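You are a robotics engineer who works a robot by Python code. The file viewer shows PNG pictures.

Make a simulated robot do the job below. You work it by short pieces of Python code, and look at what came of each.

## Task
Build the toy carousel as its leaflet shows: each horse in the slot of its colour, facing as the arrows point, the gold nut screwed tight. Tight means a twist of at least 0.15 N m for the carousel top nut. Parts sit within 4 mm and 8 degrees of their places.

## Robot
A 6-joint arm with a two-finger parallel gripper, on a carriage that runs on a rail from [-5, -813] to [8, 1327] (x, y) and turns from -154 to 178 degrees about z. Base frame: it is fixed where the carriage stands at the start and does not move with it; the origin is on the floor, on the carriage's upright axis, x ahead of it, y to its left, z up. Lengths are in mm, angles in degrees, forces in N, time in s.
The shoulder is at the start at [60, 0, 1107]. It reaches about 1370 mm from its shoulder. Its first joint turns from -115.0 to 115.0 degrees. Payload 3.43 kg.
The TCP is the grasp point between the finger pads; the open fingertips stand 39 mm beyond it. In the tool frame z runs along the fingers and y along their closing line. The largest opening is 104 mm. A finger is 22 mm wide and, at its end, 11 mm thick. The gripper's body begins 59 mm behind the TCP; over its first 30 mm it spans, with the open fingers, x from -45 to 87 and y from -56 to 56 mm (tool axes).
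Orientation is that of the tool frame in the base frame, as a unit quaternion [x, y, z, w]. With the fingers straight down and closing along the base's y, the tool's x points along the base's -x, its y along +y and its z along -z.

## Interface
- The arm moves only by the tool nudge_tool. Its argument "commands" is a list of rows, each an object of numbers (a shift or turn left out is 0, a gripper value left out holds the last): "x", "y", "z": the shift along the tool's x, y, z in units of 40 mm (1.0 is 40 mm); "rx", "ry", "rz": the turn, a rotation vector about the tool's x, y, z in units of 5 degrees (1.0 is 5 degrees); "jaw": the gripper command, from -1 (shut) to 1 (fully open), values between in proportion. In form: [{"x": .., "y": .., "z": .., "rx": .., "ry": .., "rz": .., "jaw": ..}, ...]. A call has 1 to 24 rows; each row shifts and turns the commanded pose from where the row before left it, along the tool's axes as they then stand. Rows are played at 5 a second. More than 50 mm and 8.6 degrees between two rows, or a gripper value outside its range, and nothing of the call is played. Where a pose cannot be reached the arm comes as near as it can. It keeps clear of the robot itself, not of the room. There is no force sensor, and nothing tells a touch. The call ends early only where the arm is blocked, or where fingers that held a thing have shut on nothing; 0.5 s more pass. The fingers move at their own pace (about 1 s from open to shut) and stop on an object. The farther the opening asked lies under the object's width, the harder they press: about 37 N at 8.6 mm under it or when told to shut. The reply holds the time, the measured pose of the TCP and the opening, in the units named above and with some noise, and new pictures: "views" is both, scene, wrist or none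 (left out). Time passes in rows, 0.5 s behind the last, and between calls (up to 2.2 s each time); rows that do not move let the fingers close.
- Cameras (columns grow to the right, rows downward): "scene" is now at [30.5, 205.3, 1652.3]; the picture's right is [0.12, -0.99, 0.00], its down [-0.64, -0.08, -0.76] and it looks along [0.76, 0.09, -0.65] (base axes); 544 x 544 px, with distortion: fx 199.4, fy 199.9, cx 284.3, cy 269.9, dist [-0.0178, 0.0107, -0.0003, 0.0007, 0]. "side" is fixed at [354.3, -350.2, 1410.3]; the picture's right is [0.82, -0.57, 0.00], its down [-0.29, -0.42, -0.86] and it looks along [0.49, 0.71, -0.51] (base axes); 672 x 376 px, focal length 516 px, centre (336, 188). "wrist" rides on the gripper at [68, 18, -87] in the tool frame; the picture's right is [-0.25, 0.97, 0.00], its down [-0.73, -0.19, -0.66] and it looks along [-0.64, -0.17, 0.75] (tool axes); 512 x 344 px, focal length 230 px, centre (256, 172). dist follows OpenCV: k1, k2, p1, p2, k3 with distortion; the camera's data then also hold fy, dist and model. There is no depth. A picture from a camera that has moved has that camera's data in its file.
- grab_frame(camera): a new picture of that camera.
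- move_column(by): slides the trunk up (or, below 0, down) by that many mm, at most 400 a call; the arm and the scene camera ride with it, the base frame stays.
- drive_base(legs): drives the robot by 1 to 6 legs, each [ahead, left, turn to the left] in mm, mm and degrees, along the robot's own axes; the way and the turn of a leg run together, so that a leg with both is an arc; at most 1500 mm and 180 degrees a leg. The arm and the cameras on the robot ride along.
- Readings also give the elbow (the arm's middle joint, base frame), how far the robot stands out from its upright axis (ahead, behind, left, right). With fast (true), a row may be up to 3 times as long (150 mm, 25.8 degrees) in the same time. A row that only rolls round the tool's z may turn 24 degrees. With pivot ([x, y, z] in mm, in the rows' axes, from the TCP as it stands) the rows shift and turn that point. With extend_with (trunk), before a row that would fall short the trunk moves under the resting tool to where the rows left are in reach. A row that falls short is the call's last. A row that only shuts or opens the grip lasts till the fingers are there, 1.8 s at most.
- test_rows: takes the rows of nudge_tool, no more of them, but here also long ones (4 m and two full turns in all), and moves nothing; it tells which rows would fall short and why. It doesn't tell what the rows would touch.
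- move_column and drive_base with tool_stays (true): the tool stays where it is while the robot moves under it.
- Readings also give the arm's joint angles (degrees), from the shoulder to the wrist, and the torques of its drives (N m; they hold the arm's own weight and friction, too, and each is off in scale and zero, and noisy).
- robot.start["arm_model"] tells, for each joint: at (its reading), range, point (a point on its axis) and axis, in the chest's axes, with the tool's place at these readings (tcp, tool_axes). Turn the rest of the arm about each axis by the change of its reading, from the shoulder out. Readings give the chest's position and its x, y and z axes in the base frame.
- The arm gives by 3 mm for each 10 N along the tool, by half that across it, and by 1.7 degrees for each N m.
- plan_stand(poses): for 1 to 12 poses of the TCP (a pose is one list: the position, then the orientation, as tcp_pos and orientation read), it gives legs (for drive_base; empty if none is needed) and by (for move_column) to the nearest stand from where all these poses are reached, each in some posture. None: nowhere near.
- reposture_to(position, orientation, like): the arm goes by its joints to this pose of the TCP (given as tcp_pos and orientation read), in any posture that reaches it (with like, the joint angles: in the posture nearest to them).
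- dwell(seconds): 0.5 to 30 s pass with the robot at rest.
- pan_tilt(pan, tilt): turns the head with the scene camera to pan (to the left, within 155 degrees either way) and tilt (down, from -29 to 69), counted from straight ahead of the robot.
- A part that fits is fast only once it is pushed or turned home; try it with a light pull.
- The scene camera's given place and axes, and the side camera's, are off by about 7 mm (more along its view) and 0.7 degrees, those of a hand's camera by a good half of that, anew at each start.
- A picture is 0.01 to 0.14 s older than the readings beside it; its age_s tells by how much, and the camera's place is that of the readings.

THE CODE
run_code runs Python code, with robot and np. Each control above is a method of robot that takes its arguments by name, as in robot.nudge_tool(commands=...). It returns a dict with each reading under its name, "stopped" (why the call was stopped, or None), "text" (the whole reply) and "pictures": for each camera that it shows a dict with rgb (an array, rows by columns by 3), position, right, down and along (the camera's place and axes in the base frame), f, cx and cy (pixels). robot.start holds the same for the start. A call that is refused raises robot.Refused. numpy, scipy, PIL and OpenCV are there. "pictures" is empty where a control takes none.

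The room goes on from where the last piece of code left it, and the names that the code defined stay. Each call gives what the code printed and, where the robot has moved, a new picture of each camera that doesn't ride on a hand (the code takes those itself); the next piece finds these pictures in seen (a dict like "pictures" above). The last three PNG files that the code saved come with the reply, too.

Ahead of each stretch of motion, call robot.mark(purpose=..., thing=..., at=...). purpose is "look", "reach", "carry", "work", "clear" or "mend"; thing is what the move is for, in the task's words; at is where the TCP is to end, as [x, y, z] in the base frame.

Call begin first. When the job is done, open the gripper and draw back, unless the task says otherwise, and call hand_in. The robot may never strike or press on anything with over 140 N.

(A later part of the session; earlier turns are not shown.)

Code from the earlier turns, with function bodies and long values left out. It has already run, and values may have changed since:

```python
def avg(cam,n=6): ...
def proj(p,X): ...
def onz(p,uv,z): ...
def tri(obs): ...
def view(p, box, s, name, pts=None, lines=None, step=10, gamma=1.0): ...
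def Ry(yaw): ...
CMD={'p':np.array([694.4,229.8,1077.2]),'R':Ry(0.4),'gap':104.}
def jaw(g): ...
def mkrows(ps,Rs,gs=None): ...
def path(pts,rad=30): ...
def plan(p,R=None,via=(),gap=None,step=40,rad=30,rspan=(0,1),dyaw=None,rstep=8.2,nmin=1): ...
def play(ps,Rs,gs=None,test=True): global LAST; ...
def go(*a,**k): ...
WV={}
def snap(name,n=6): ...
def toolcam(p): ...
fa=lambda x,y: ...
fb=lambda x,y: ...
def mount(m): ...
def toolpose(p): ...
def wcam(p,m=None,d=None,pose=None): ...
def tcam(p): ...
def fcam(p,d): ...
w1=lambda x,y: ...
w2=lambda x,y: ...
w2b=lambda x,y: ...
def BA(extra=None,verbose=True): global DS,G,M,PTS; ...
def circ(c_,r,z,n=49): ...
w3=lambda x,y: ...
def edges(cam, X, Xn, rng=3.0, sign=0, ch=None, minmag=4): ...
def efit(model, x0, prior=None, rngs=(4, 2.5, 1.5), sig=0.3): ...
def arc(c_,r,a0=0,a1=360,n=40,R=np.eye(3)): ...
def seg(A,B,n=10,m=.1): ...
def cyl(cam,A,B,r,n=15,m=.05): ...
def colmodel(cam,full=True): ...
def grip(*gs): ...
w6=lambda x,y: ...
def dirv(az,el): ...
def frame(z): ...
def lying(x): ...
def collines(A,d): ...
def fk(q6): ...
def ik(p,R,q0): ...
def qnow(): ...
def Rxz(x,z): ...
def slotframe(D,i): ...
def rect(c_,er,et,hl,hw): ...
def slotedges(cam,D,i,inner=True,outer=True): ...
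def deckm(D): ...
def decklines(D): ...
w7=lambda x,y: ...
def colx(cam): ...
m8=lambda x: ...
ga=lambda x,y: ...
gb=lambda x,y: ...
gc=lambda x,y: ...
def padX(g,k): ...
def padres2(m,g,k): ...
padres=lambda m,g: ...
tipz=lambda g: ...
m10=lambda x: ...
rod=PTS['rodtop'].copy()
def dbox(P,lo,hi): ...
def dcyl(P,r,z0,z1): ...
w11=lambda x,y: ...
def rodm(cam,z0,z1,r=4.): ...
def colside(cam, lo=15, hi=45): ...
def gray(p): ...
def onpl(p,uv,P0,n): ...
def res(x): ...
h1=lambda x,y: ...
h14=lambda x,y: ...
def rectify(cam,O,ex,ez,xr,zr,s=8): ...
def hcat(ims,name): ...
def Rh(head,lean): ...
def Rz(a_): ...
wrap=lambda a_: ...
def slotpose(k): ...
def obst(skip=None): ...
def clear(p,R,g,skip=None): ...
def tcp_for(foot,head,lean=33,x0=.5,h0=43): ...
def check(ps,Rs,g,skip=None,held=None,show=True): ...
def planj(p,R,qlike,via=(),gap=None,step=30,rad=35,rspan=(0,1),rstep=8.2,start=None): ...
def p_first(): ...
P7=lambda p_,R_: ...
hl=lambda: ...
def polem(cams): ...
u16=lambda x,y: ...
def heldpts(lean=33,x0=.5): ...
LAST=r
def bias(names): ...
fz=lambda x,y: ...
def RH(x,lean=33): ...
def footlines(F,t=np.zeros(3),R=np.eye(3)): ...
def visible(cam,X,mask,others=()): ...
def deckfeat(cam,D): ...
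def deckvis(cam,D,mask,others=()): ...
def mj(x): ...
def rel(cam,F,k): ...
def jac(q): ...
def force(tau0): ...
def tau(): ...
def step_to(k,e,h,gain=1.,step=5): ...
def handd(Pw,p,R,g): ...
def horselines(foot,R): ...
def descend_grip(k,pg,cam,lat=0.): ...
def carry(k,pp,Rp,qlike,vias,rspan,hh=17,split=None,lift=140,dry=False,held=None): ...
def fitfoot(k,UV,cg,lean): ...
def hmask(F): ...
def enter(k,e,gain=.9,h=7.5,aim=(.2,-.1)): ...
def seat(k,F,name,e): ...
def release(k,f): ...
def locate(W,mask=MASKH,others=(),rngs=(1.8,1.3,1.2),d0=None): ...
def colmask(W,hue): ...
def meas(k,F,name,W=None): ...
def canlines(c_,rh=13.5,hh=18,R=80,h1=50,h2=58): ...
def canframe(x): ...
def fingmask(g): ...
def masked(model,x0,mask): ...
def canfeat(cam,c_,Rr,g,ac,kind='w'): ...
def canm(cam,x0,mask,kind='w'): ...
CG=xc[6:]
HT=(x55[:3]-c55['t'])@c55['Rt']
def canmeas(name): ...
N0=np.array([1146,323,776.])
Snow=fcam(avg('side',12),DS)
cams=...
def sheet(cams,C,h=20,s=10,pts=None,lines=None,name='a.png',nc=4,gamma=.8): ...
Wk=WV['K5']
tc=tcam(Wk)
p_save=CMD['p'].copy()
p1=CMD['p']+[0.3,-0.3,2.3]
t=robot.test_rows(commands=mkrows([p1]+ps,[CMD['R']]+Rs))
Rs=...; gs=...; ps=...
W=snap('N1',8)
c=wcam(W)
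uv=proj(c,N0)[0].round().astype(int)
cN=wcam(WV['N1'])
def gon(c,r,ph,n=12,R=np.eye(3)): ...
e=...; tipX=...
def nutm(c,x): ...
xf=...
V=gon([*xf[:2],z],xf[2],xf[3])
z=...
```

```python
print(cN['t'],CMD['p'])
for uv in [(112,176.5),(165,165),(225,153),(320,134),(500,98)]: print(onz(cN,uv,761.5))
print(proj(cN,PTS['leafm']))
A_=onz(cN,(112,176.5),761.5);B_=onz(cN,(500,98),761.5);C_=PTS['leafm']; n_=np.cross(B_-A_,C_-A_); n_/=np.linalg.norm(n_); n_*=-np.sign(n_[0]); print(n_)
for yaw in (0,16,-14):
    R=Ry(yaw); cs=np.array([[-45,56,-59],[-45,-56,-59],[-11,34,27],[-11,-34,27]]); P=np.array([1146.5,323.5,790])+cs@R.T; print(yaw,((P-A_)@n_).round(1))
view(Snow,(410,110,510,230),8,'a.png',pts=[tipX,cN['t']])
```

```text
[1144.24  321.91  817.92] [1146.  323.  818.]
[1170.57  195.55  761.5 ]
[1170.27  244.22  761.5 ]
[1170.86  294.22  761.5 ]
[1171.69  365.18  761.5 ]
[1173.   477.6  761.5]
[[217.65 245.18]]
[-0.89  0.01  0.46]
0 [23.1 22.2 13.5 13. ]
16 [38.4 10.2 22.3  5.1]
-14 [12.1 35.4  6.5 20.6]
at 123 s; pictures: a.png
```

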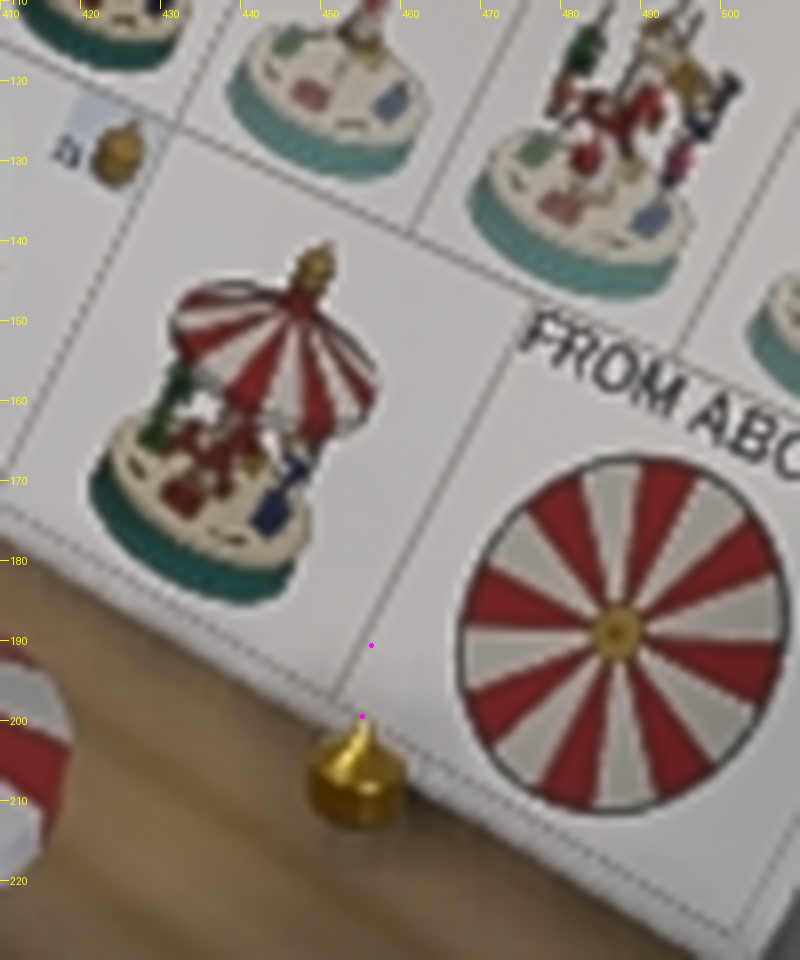

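```python
TAU0=tau()
go(np.array([1147.5,324.2,790.5]),Ry(15.5),gap=36.5,step=10,rstep=6)
force(TAU0)
W=snap('N2',8); c2=wcam(W); print(c2['t'])
for z in (776,777,778,779):
    x0=np.r_[1146.5,323.6,z,14,1]
    xf=efit(lambda x:[m for i,m in enumerate(nutm(c2,np.r_[x[:2],z,x[2:]]))],x0[[0,1,3,4]],rngs=(4,2.5,1.5,1.2)); print('  in tool',(np.r_[xf[:2],z]-c2['t'])@c2['Rt'])
V=gon([*xf[:2],z],xf[2],xf[3])
view(c2,(200,95,300,195),9,'b.png',pts=[tipX],lines=[V],step=5,gamma=.75)
view(c2,(0,0,512,344),2.5,'a.png',step=20,gamma=.8)
S=fcam(avg('side',8),DS); view(S,(420,140,500,230),9,'c.png',pts=[tipX,c2['t']])
```

```text
t 124.7 n 4 cmd [1147.5  324.2  790.5] err [-2.4 -1.3  3.1] [ 0.02 -0.11  0.01] gap 36.0 
  q [7.3, 75.9, 0.0, 48.7, 0.1, 55.4, -19.3] tau [3.88, -72.02, 3.18, -16.77, -0.63, -0.26, 0.87] chest [1.4, 390.6, 1107.2]
force on hand ~ [-0.7  0.2  0.6]
N2 cam in cmd tool [ 70.35  18.37 -89.2 ] rot [-0.18 -0.02  0.15]
[1145.24  323.29  793.03]
fit [1147.77  323.52   14.28    2.4 ] +- [0.04 0.04 0.03 0.83] n 76 med 0.14
  in tool [-2.49 -0.51 17.03]
fit [1147.06  323.54   14.15    2.4 ] +- [0.04 0.04 0.03 0.83] n 76 med 0.13
  in tool [-1.81 -0.29 16.03]
fit [1146.35  323.56   14.01    2.4 ] +- [0.04 0.04 0.03 0.83] n 76 med 0.13
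  in tool [-1.14 -0.08 15.03]
fit [1145.64  323.59   13.87    2.34] +- [0.04 0.04 0.03 0.84] n 75 med 0.14
  in tool [-0.45  0.14 14.03]
at 125 s; pictures: scene, side, b.png, a.png, c.png
```

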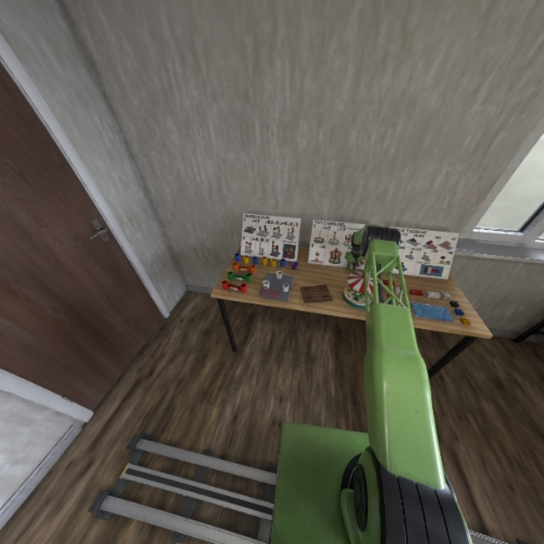

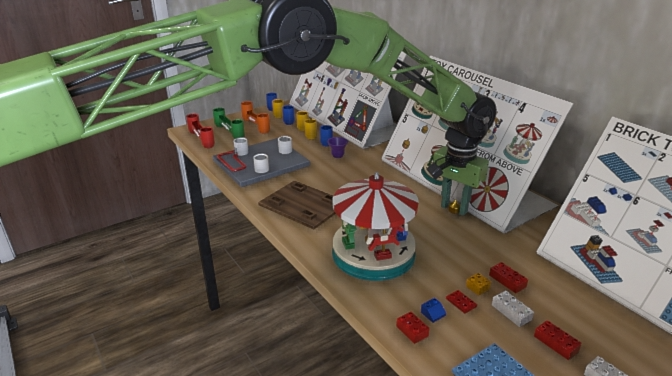

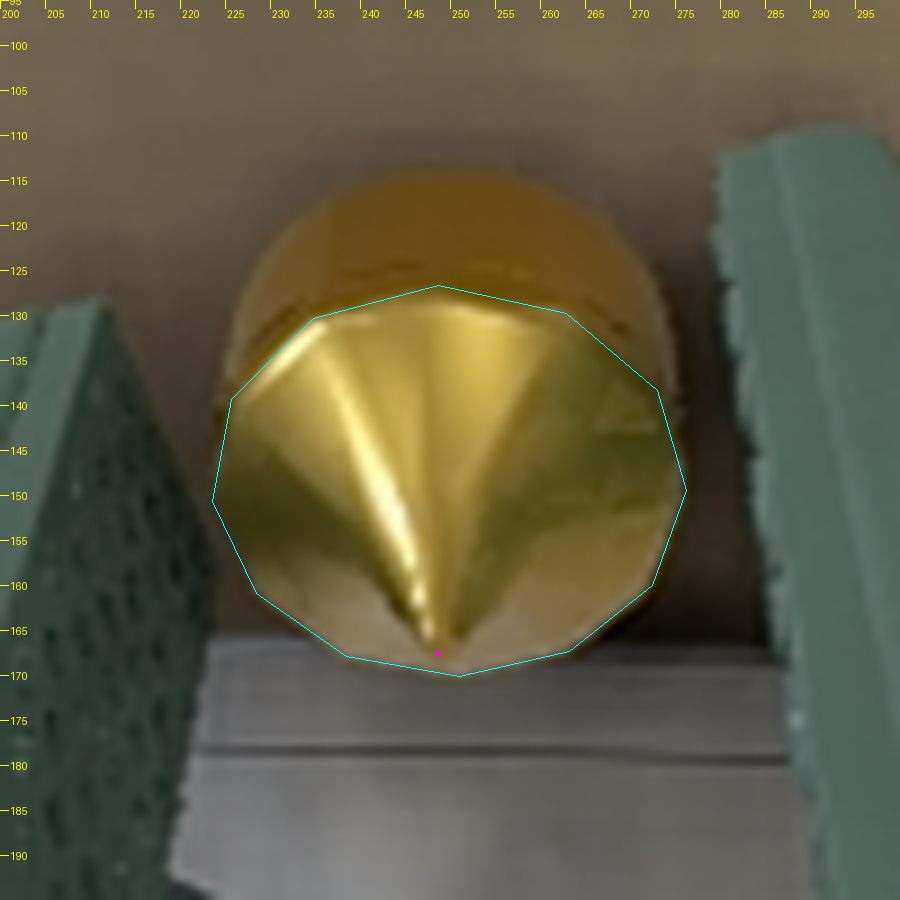

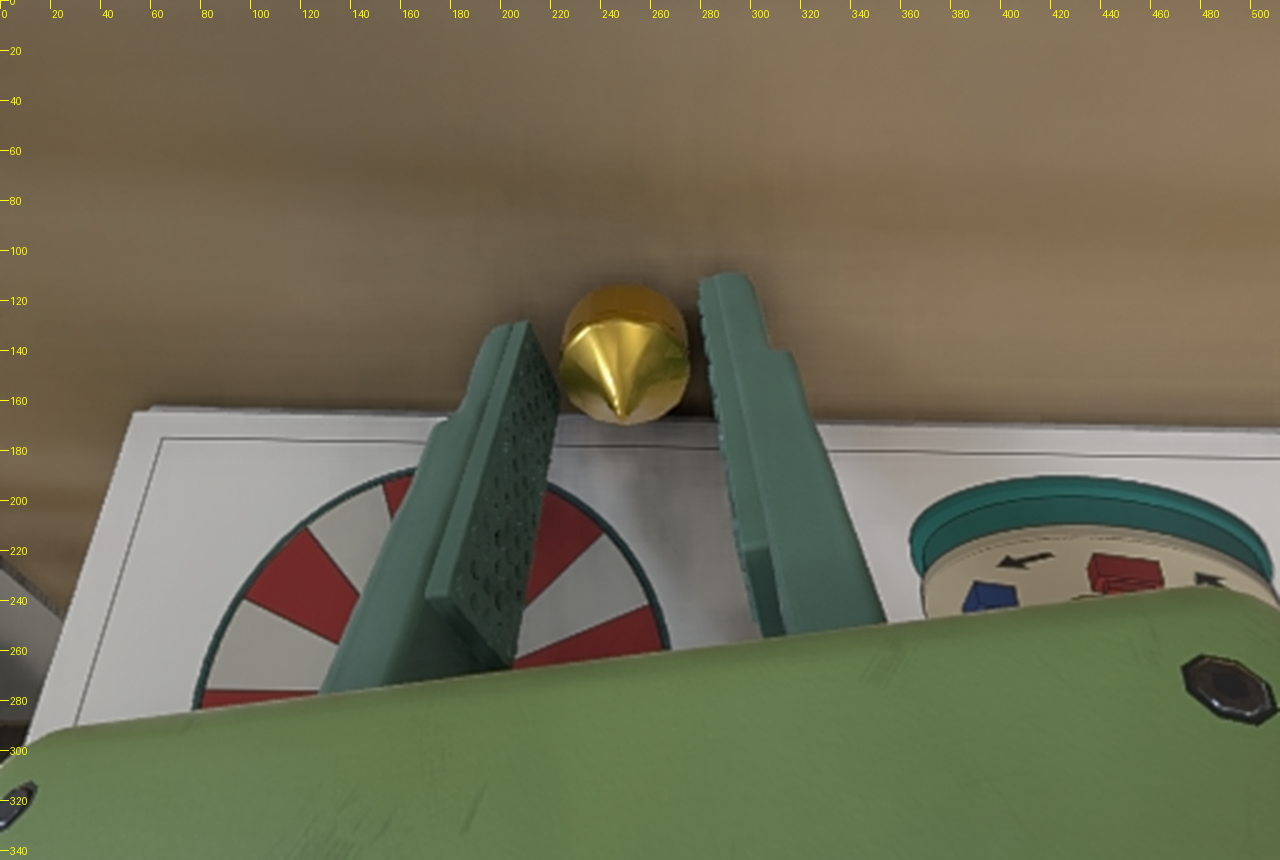

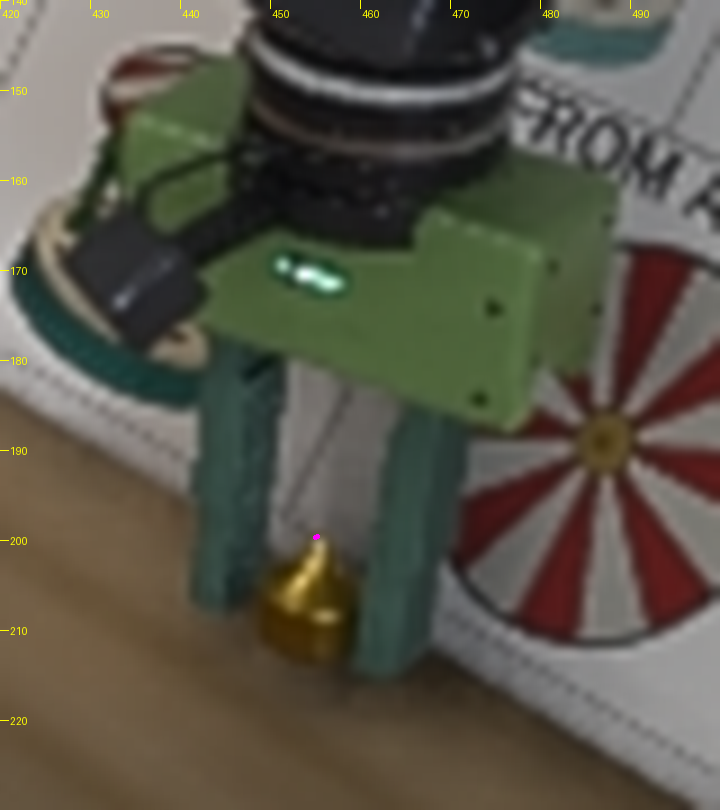

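```python
go(CMD['p']+[0.2,0,-1.5])
force(TAU0)
def nuttool(name,r=14.0,x0=(-.5,0,13,14),g=None,show=True):
    W=snap(name,8); c=tcam(W)
    mk=fingmask(W['gap']) 
    def m(x):
        o=[]
        for (c_,X,Xn) in nutm(c,np.r_[x[:3],r,x[3]]): o.append((c_,X,Xn))
        return o
    keep=[]
    for i,(c_,X,Xn) in enumerate(m(np.array(x0,float))):
        uv=proj(c,X).astype(int); 
        if not mk[uv[:,1],uv[:,0]].any(): keep.append(i)
    xf=efit(lambda x:[e for i,e in enumerate(m(x)) if i in keep],x0,rngs=(4,2.5,1.5,1.2))
    if show: view(c,(200,95,300,195),9,'b.png',lines=[gon(xf[:3],r,xf[3])],step=5,gamma=.75)
    cw=wcam(W); print('edges',keep,'t',cw['t'],'nut world',cw['t']+cw['Rt']@xf[:3])
    return xf
xn=nuttool('N3')
```

```text
t 125.3 n 1 cmd [1147.7  324.2  789. ] err [-2.4 -1.6  1.4] [ 0.13 -0.1  -0.1 ] gap 36.0 
  q [7.3, 76.1, 0.0, 48.5, 0.1, 55.4, -19.3] tau [3.35, -74.24, 2.86, -16.05, -0.59, -0.33, 0.9] chest [1.6, 390.5, 1107.2]
force on hand ~ [-0.4 -0.2 -0.6]
N3 cam in cmd tool [ 70.86  17.27 -87.3 ] rot [-0.04  0.05  0.07]
fit [-1.31  1.13 12.33 13.2 ] +- [0.15 0.06 0.22 0.9 ] n 55 med 0.08
edges [0, 1, 2, 3, 4, 5, 6, 10, 11] t [1145.32  322.47  789.71] nut world [1146.27  323.92  777.38]
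at 125 s; pictures: scene, side, b.png
```

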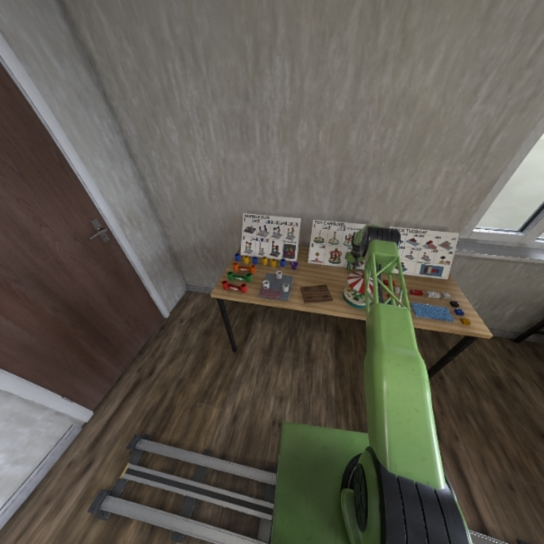

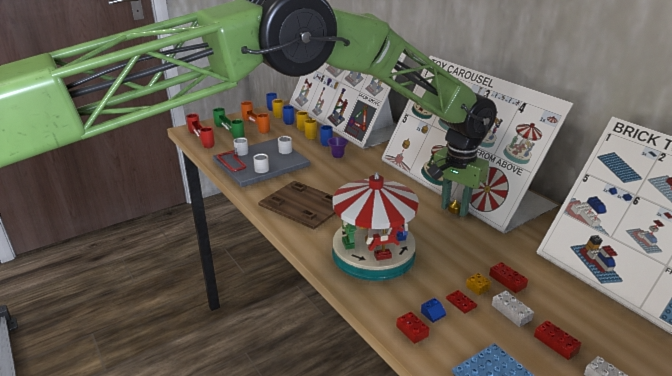

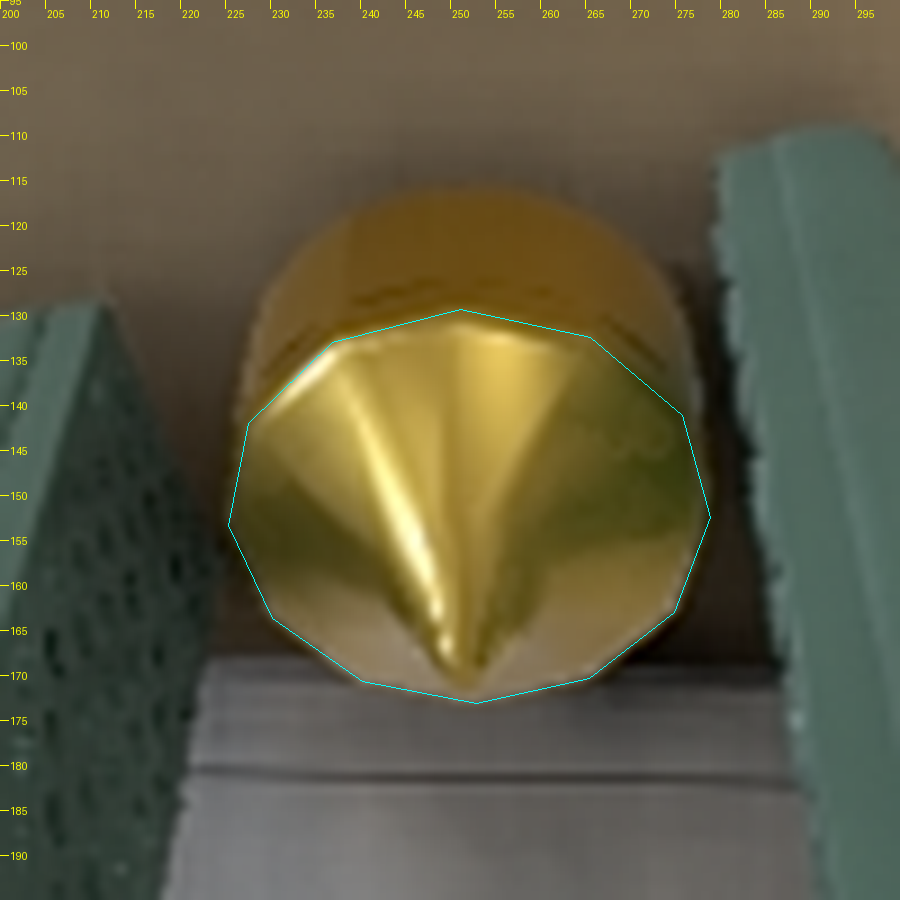

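```python
go(CMD['p']+[0.85,1.1,0.3])
xn=nuttool('N4',x0=(-.5,0.3,12.4,13.2))
if abs(xn[0])<0.75:
    grip(16,16)
    xn=nuttool('N5',x0=(xn[0],0,xn[2],13.5))
```

```text
t 125.7 n 1 cmd [1148.55  325.3   789.3 ] err [ 0.85 -1.5   1.  ] [ 0.   0.  -0.1] gap 36.0 
  q [7.3, 76.3, 0.0, 48.0, 0.1, 55.7, -19.2] tau [4.17, -73.63, 2.96, -16.57, -0.7, -0.19, 0.97] chest [1.6, 390.6, 1107.2]
N4 cam in cmd tool [ 69.55  17.32 -87.2 ] rot [-0.13  0.03  0.12]
fit [ 0.96  0.07 12.44 11.67] +- [0.15 0.06 0.22 0.87] n 53 med 0.13
edges [0, 1, 2, 3, 4, 5, 6, 10, 11] t [1148.42  323.86  789.76] nut world [1147.46  323.7   777.32]
at 126 s; pictures: scene, side, b.png
```

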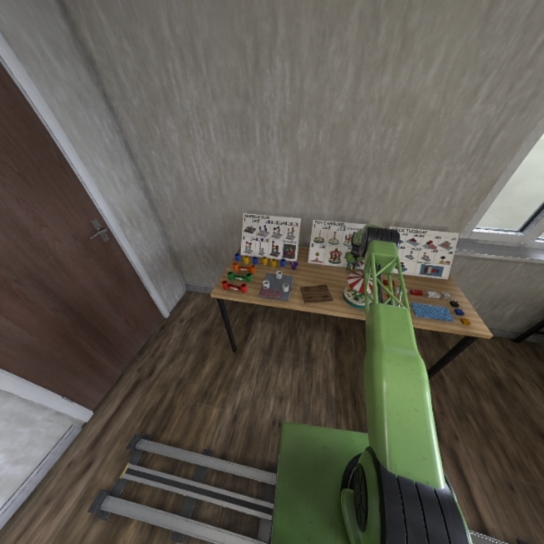

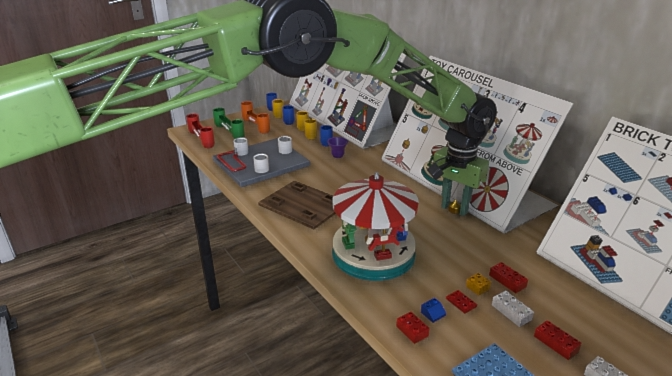

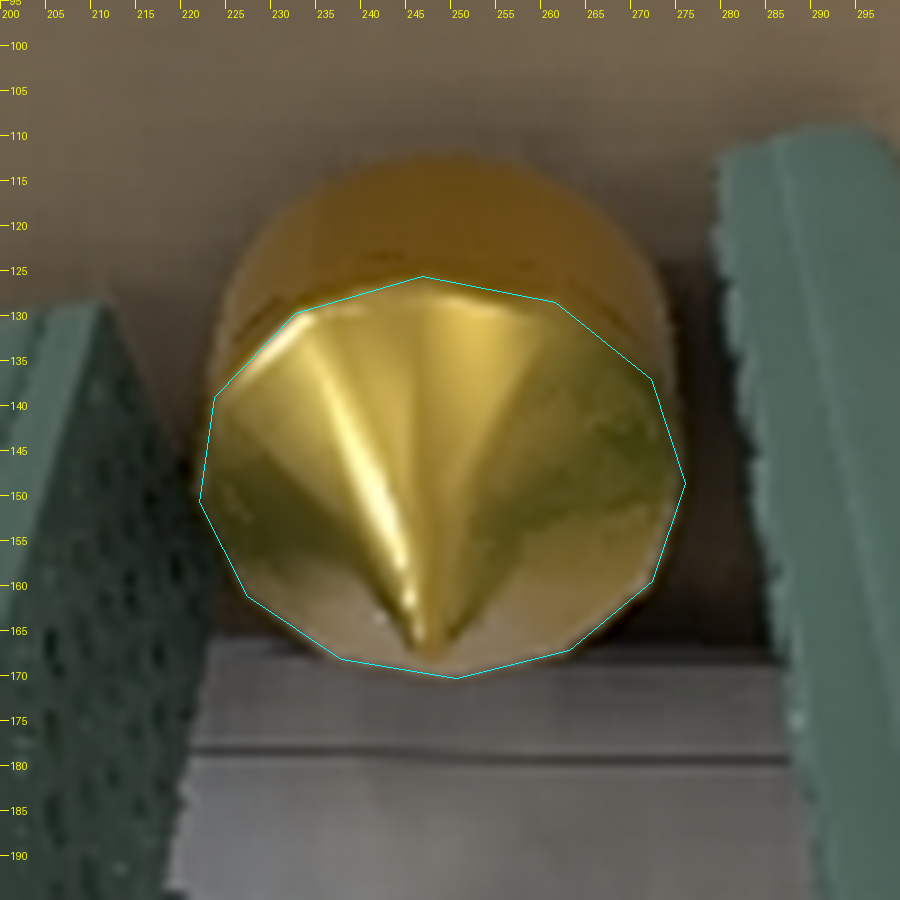

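```python
p=CMD['p']+CMD['R']@np.array([0.9,0,0])
play([p]*4,[CMD['R']]*4,[None,None,16,16])
xn=nuttool('N5',x0=(0.3,0,12.4,13.5))
view(wcam(WV['N5']),(0,0,512,344),2.5,'a.png',step=20,gamma=.8)
```

```text
t 127.1 n 4 cmd [1147.68  325.06  789.3 ] err [-2.08 -0.86  0.4 ] [ 0.02 -0.11 -0.1 ] gap 28.0 
  q [7.3, 76.2, 0.0, 48.3, 0.1, 55.5, -19.2] tau [3.93, -73.21, 3.06, -16.25, -0.66, -0.25, 0.94] chest [1.6, 390.6, 1107.2]
N5 cam in cmd tool [ 69.85  17.86 -86.2 ] rot [-0.13 -0.08  0.27]
fit [-1.81 -1.3  13.71 16.14] +- [0.26 0.2  0.39 1.64] n 28 med 0.22
edges [0, 5, 6, 11] t [1145.95  324.1   789.03] nut world [1148.05  323.36  775.32]
at 127 s; pictures: scene, side, b.png, a.png
```

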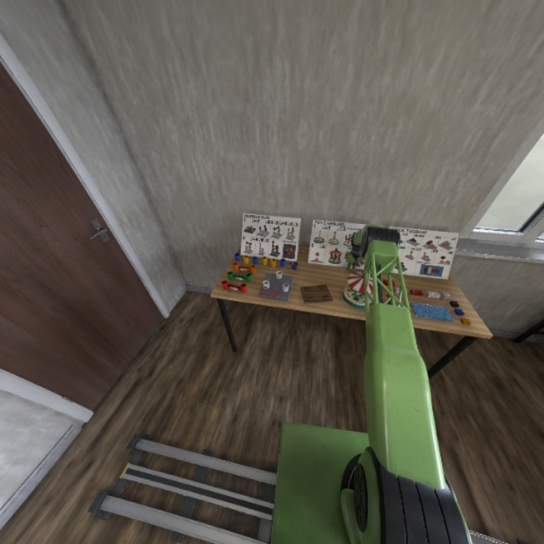

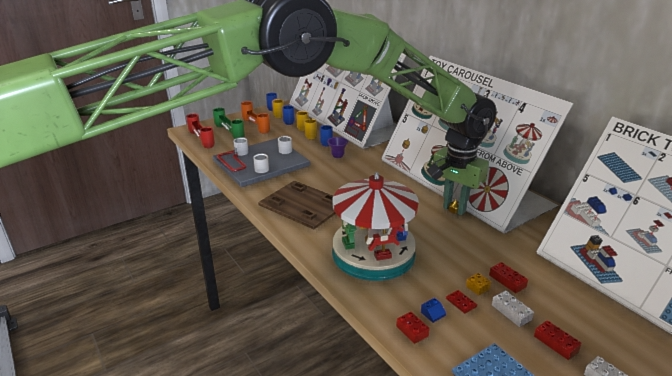

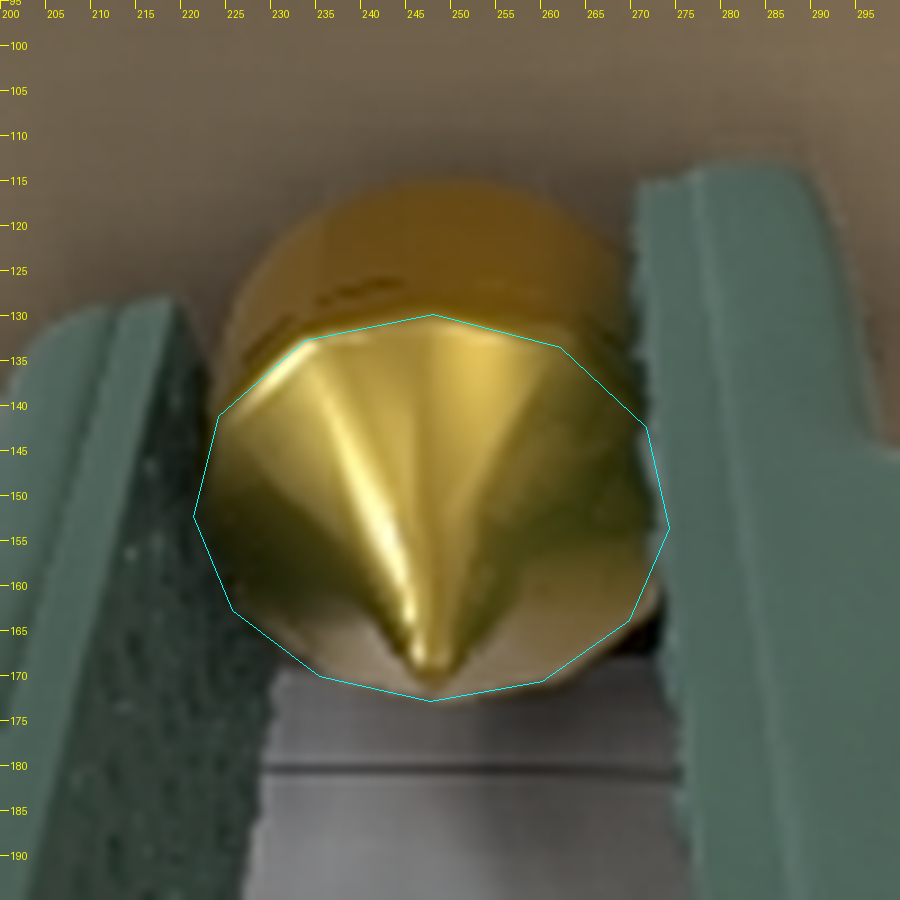

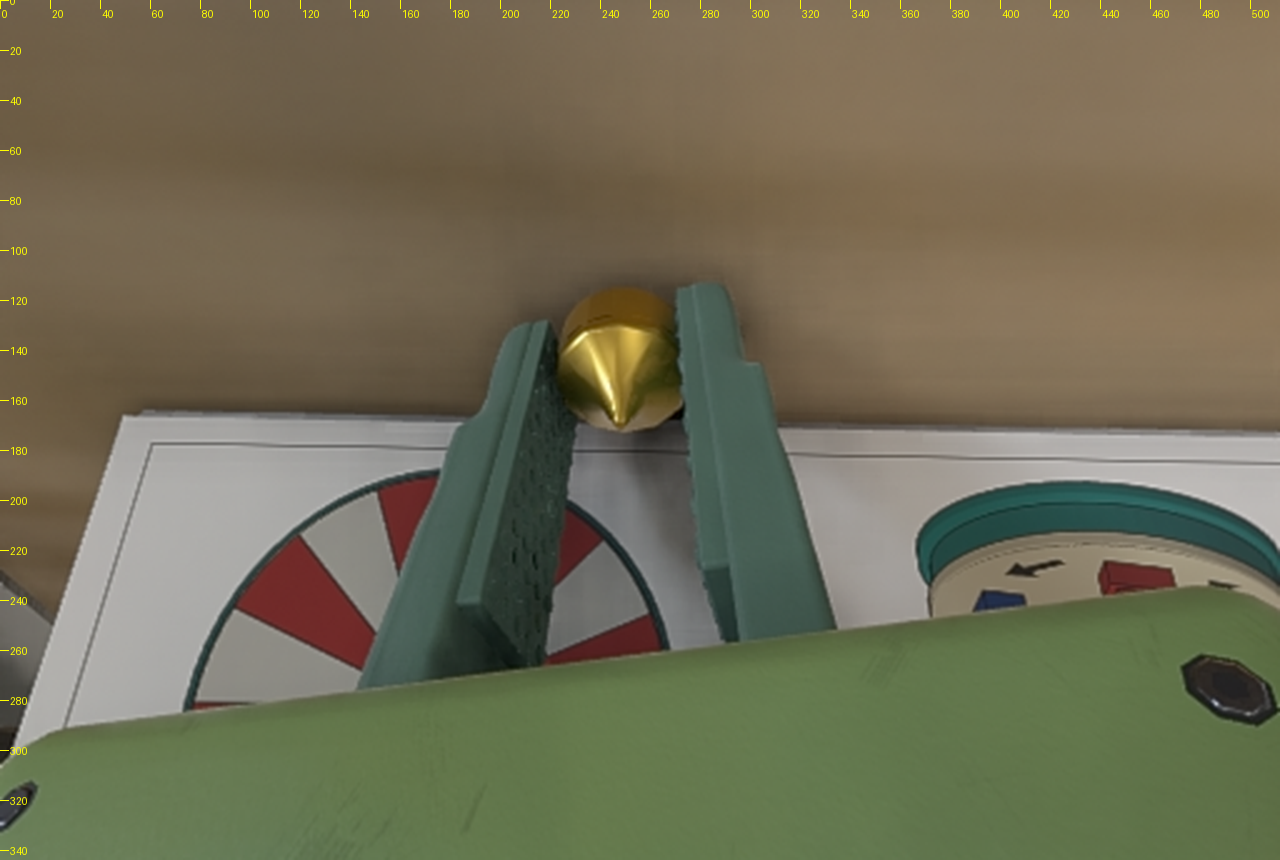

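```python
robot.mark(purpose='carry',thing='gold nut',at=[895.5,306,975])
ps,Rs,gs=plan(np.array([895.3,306.2,987.]),Ry(160),via=[[1146,325,865],[1040,316,1002],[895.3,306.2,1008]],rad=25,rspan=(.14,.93),step=35)
t=robot.test_rows(commands=mkrows(ps,Rs)[:24]); print(len(ps),t['text'])
if 'every row' in t['text'] and len(ps)<=24:
    play(ps,Rs,gs); TAU0=tau()
    W=snap('N6',8); c=wcam(W)
    view(c,(0,0,512,344),2.5,'a.png',step=20,gamma=.8,lines=[circ(rod,13.8,938.3)])
    view(c,(200,75,300,195),8,'b.png',step=5,gamma=.75,lines=[circ(rod,13.8,938.3)])
    S=fcam(avg('side',10),DS); view(S,(345,130,415,200),12,'c.png',pts=[rod,c['t'],c['t']+c['Rt']@[0,0,28]],step=5)
    print(LAST["joints allow a turn about the tool's z of"])
```

```text
22 every row is in reach
t 132.0 n 22 cmd [895.3 306.2 987. ] err [-2.2  0.8 -0.4] [ 0.    0.   -0.04] gap 28.0 
  q [9.5, 46.4, 0.0, 98.2, -0.1, 35.5, -166.1] tau [4.31, -55.01, 2.54, -13.44, -0.54, -0.36, 0.85] chest [1.3, 390.6, 1107.3]
N6 cam in cmd tool [ 64.53  16.21 -86.2 ] rot [-0.13 -0.   -0.09]
[330.0, 0.0]
at 132 s; pictures: scene, side, a.png, b.png, c.png
```

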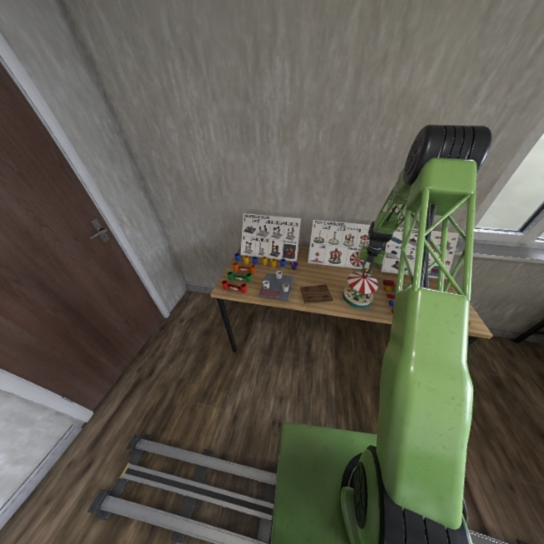

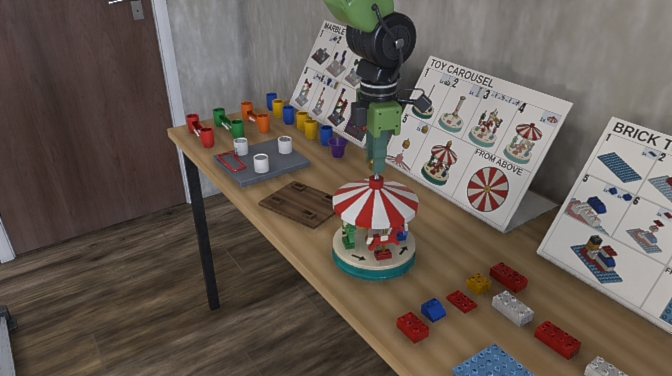

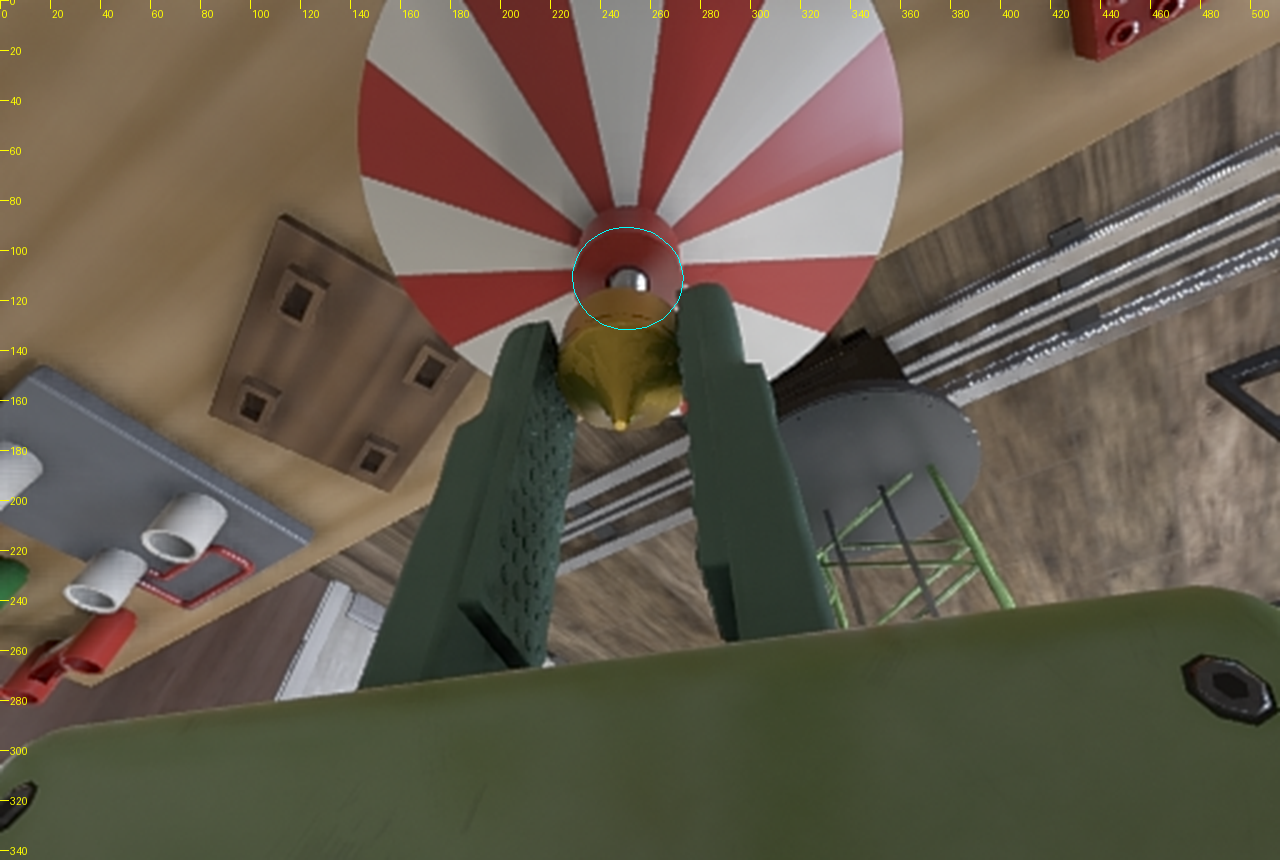

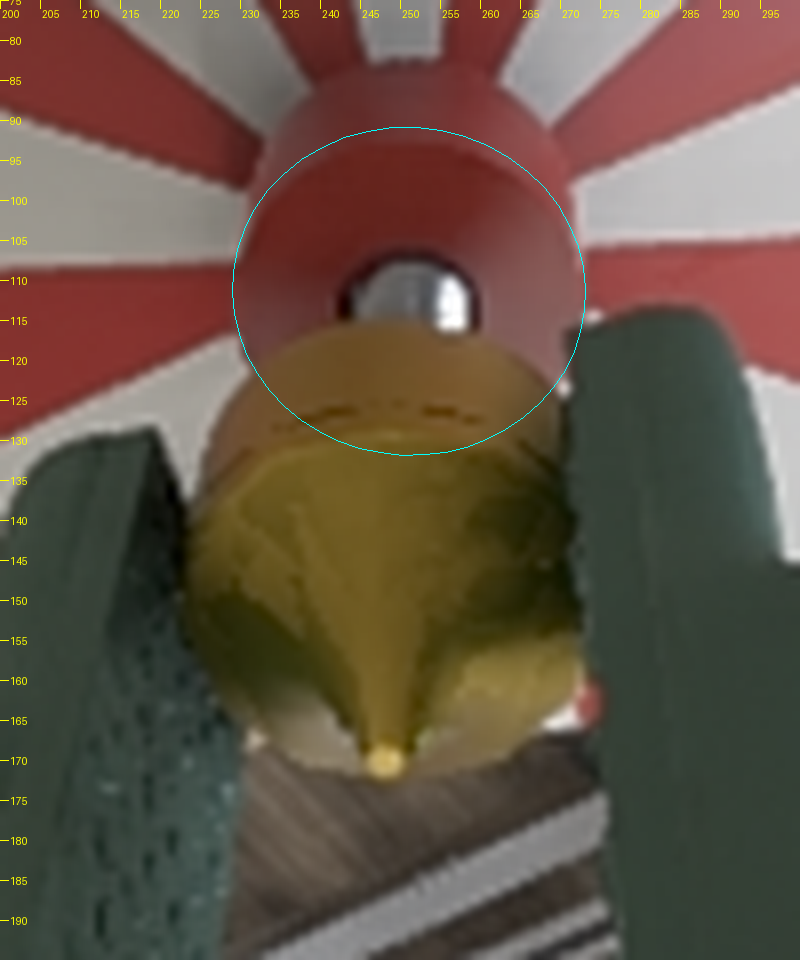

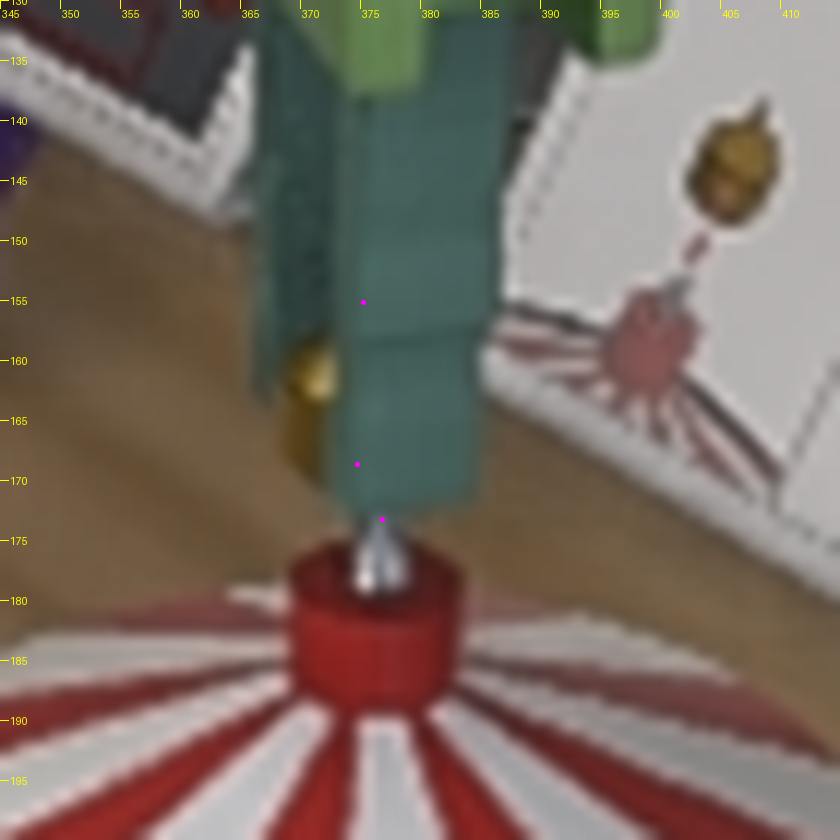

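```python
print(HT)
import cv2
def rodtool(W,show=True):
    c=wcam(W); mk=fingmask(W['gap']).copy(); cv2.ellipse(mk,(248,145),(30,34),0,0,360,1 if mk.max()==1 else 255,-1)
    x0=np.r_[rod[:2],938.3,0,0,24.3]
    xw=efit(canm(c,x0,mk),x0,rngs=(4,2,1.2)); it=(xw[:3]-c['t'])@c['Rt']
    print('hub top in tool',it,'t',c['t'],'hub-t',xw[:3]-c['t'],'tool z axis',c['Rt'][:,2]*100)
    xw2=efit(lambda x:canm(c,x0,mk)(np.r_[x[:3],0,0,x[3]]),x0[[0,1,2,5]],rngs=(4,2,1.2)); print('  level: hub-t',xw2[:3]-c['t'])
    if show: view(c,(130,0,380,190),5,'a.png',pts=np.vstack([m[1] for m in canm(c,x0,mk)(xw)]))
    return c,xw
c,xw=rodtool(WV['N6'])
tc=tcam(WV['N6'])
view(tc,(210,95,290,185),11,'b.png',step=5,gamma=.6,lines=[circ([0,0,0],14,28),circ([0,0,0],14,13),gon([0,0,11.5],13.8,14)],pts=[[0,0,-3]])
tc5=tcam(WV['N5'])
view(tc5,(210,95,290,185),11,'c.png',step=5,gamma=.6,lines=[circ([0,0,0],14,28),circ([0,0,0],14,13),gon([0,0,11.5],13.8,14)],pts=[[0,0,-3]])
```

```text
[-0.17  0.09  9.53]
fit [895.07 306.18 938.03  -0.07   0.29  24.42] +- [0.09 0.08 0.16 0.1  0.12 0.05] n 124 med 0.21
hub top in tool [ 2.81  0.94 48.25] t [892.79 308.12 986.28] hub-t [  2.29  -1.94 -48.25] tool z axis [  -0.08   -0.21 -100.  ]
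fit [894.94 306.12 938.06  24.35] +- [0.07 0.06 0.16 0.05] n 124 med 0.22
  level: hub-t [  2.15  -2.   -48.23]
at 132 s; pictures: a.png, b.png, c.png
```

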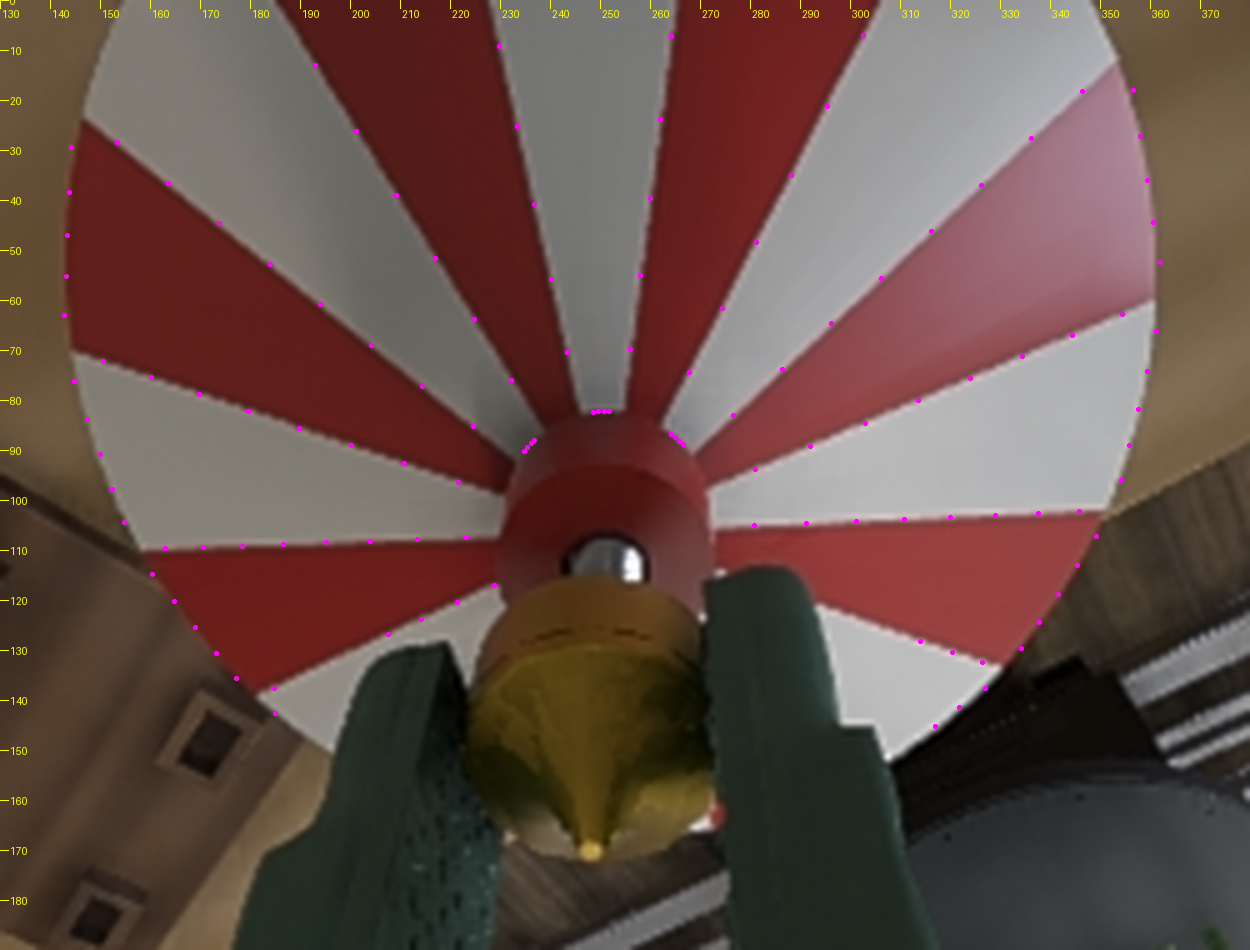

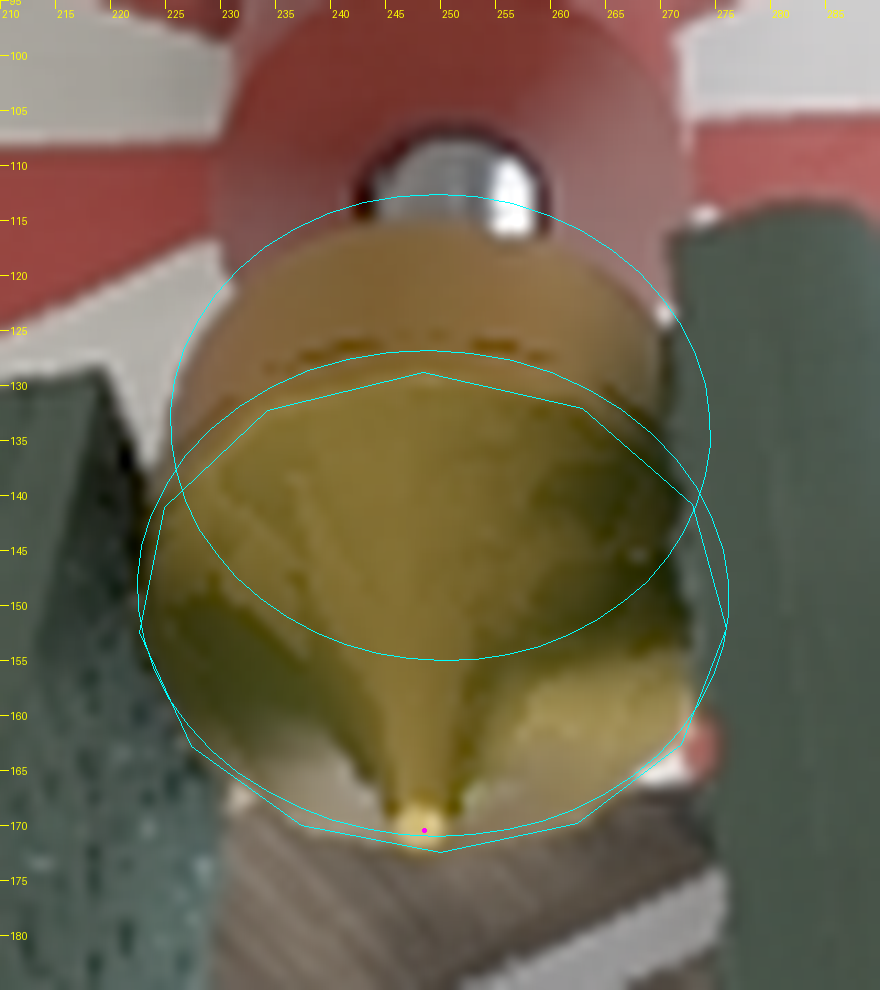

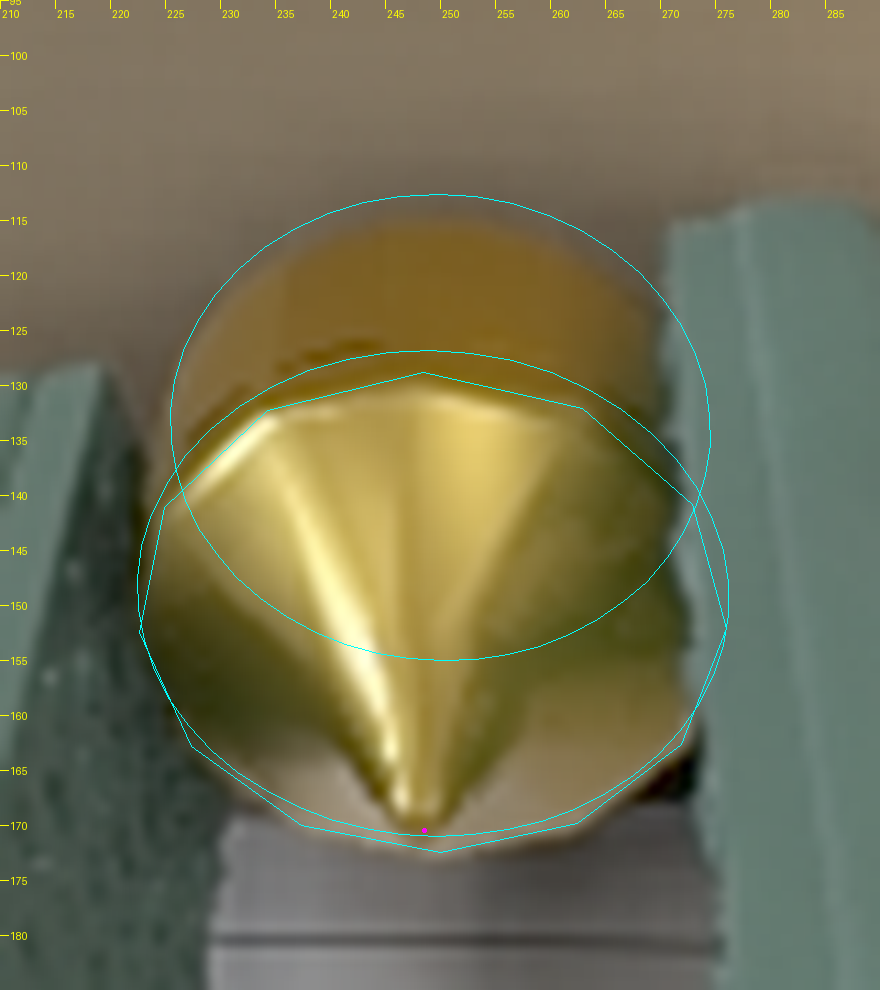

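```python
go(CMD['p']+[1.0,-0.9,-6.0],step=4)
force(TAU0)
def nutside(n=16,show=True):
    S=fcam(avg('side',n),DS)
    if show: view(S,(355,145,400,195),18,'c.png',step=5,gamma=.7,lines=[circ(rod,13.1,938.3)])
    return S
W=snap('N7',6); c,xw=rodtool(W); S7=nutside()
```

```text
t 132.9 n 3 cmd [896.3 305.3 981. ] err [-0.1 -0.3 -0.3] [ 0.02  0.11 -0.04] gap 28.0 
  q [9.6, 46.9, 0.0, 97.9, -0.1, 35.3, -166.1] tau [3.45, -56.31, 2.68, -13.08, -0.69, -0.06, 0.94] chest [1.7, 390.6, 1107.2]
force on hand ~ [ 1.4 -0.7 -1.7]
N7 cam in cmd tool [ 66.38  17.77 -86.2 ] rot [-0.17 -0.    0.04]
fit [895.09 305.74 937.98  -0.09   0.25  24.42] +- [0.08 0.08 0.15 0.09 0.11 0.05] n 120 med 0.21
hub top in tool [-0.38 -0.07 42.34] t [895.47 305.66 980.32] hub-t [ -0.38   0.08 -42.34] tool z axis [  -0.1    -0.27 -100.  ]
fit [894.98 305.66 938.03  24.35] +- [0.07 0.06 0.16 0.05] n 120 med 0.22
  level: hub-t [ -0.5   -0.01 -42.3 ]
at 133 s; pictures: scene, side, a.png, c.png
```

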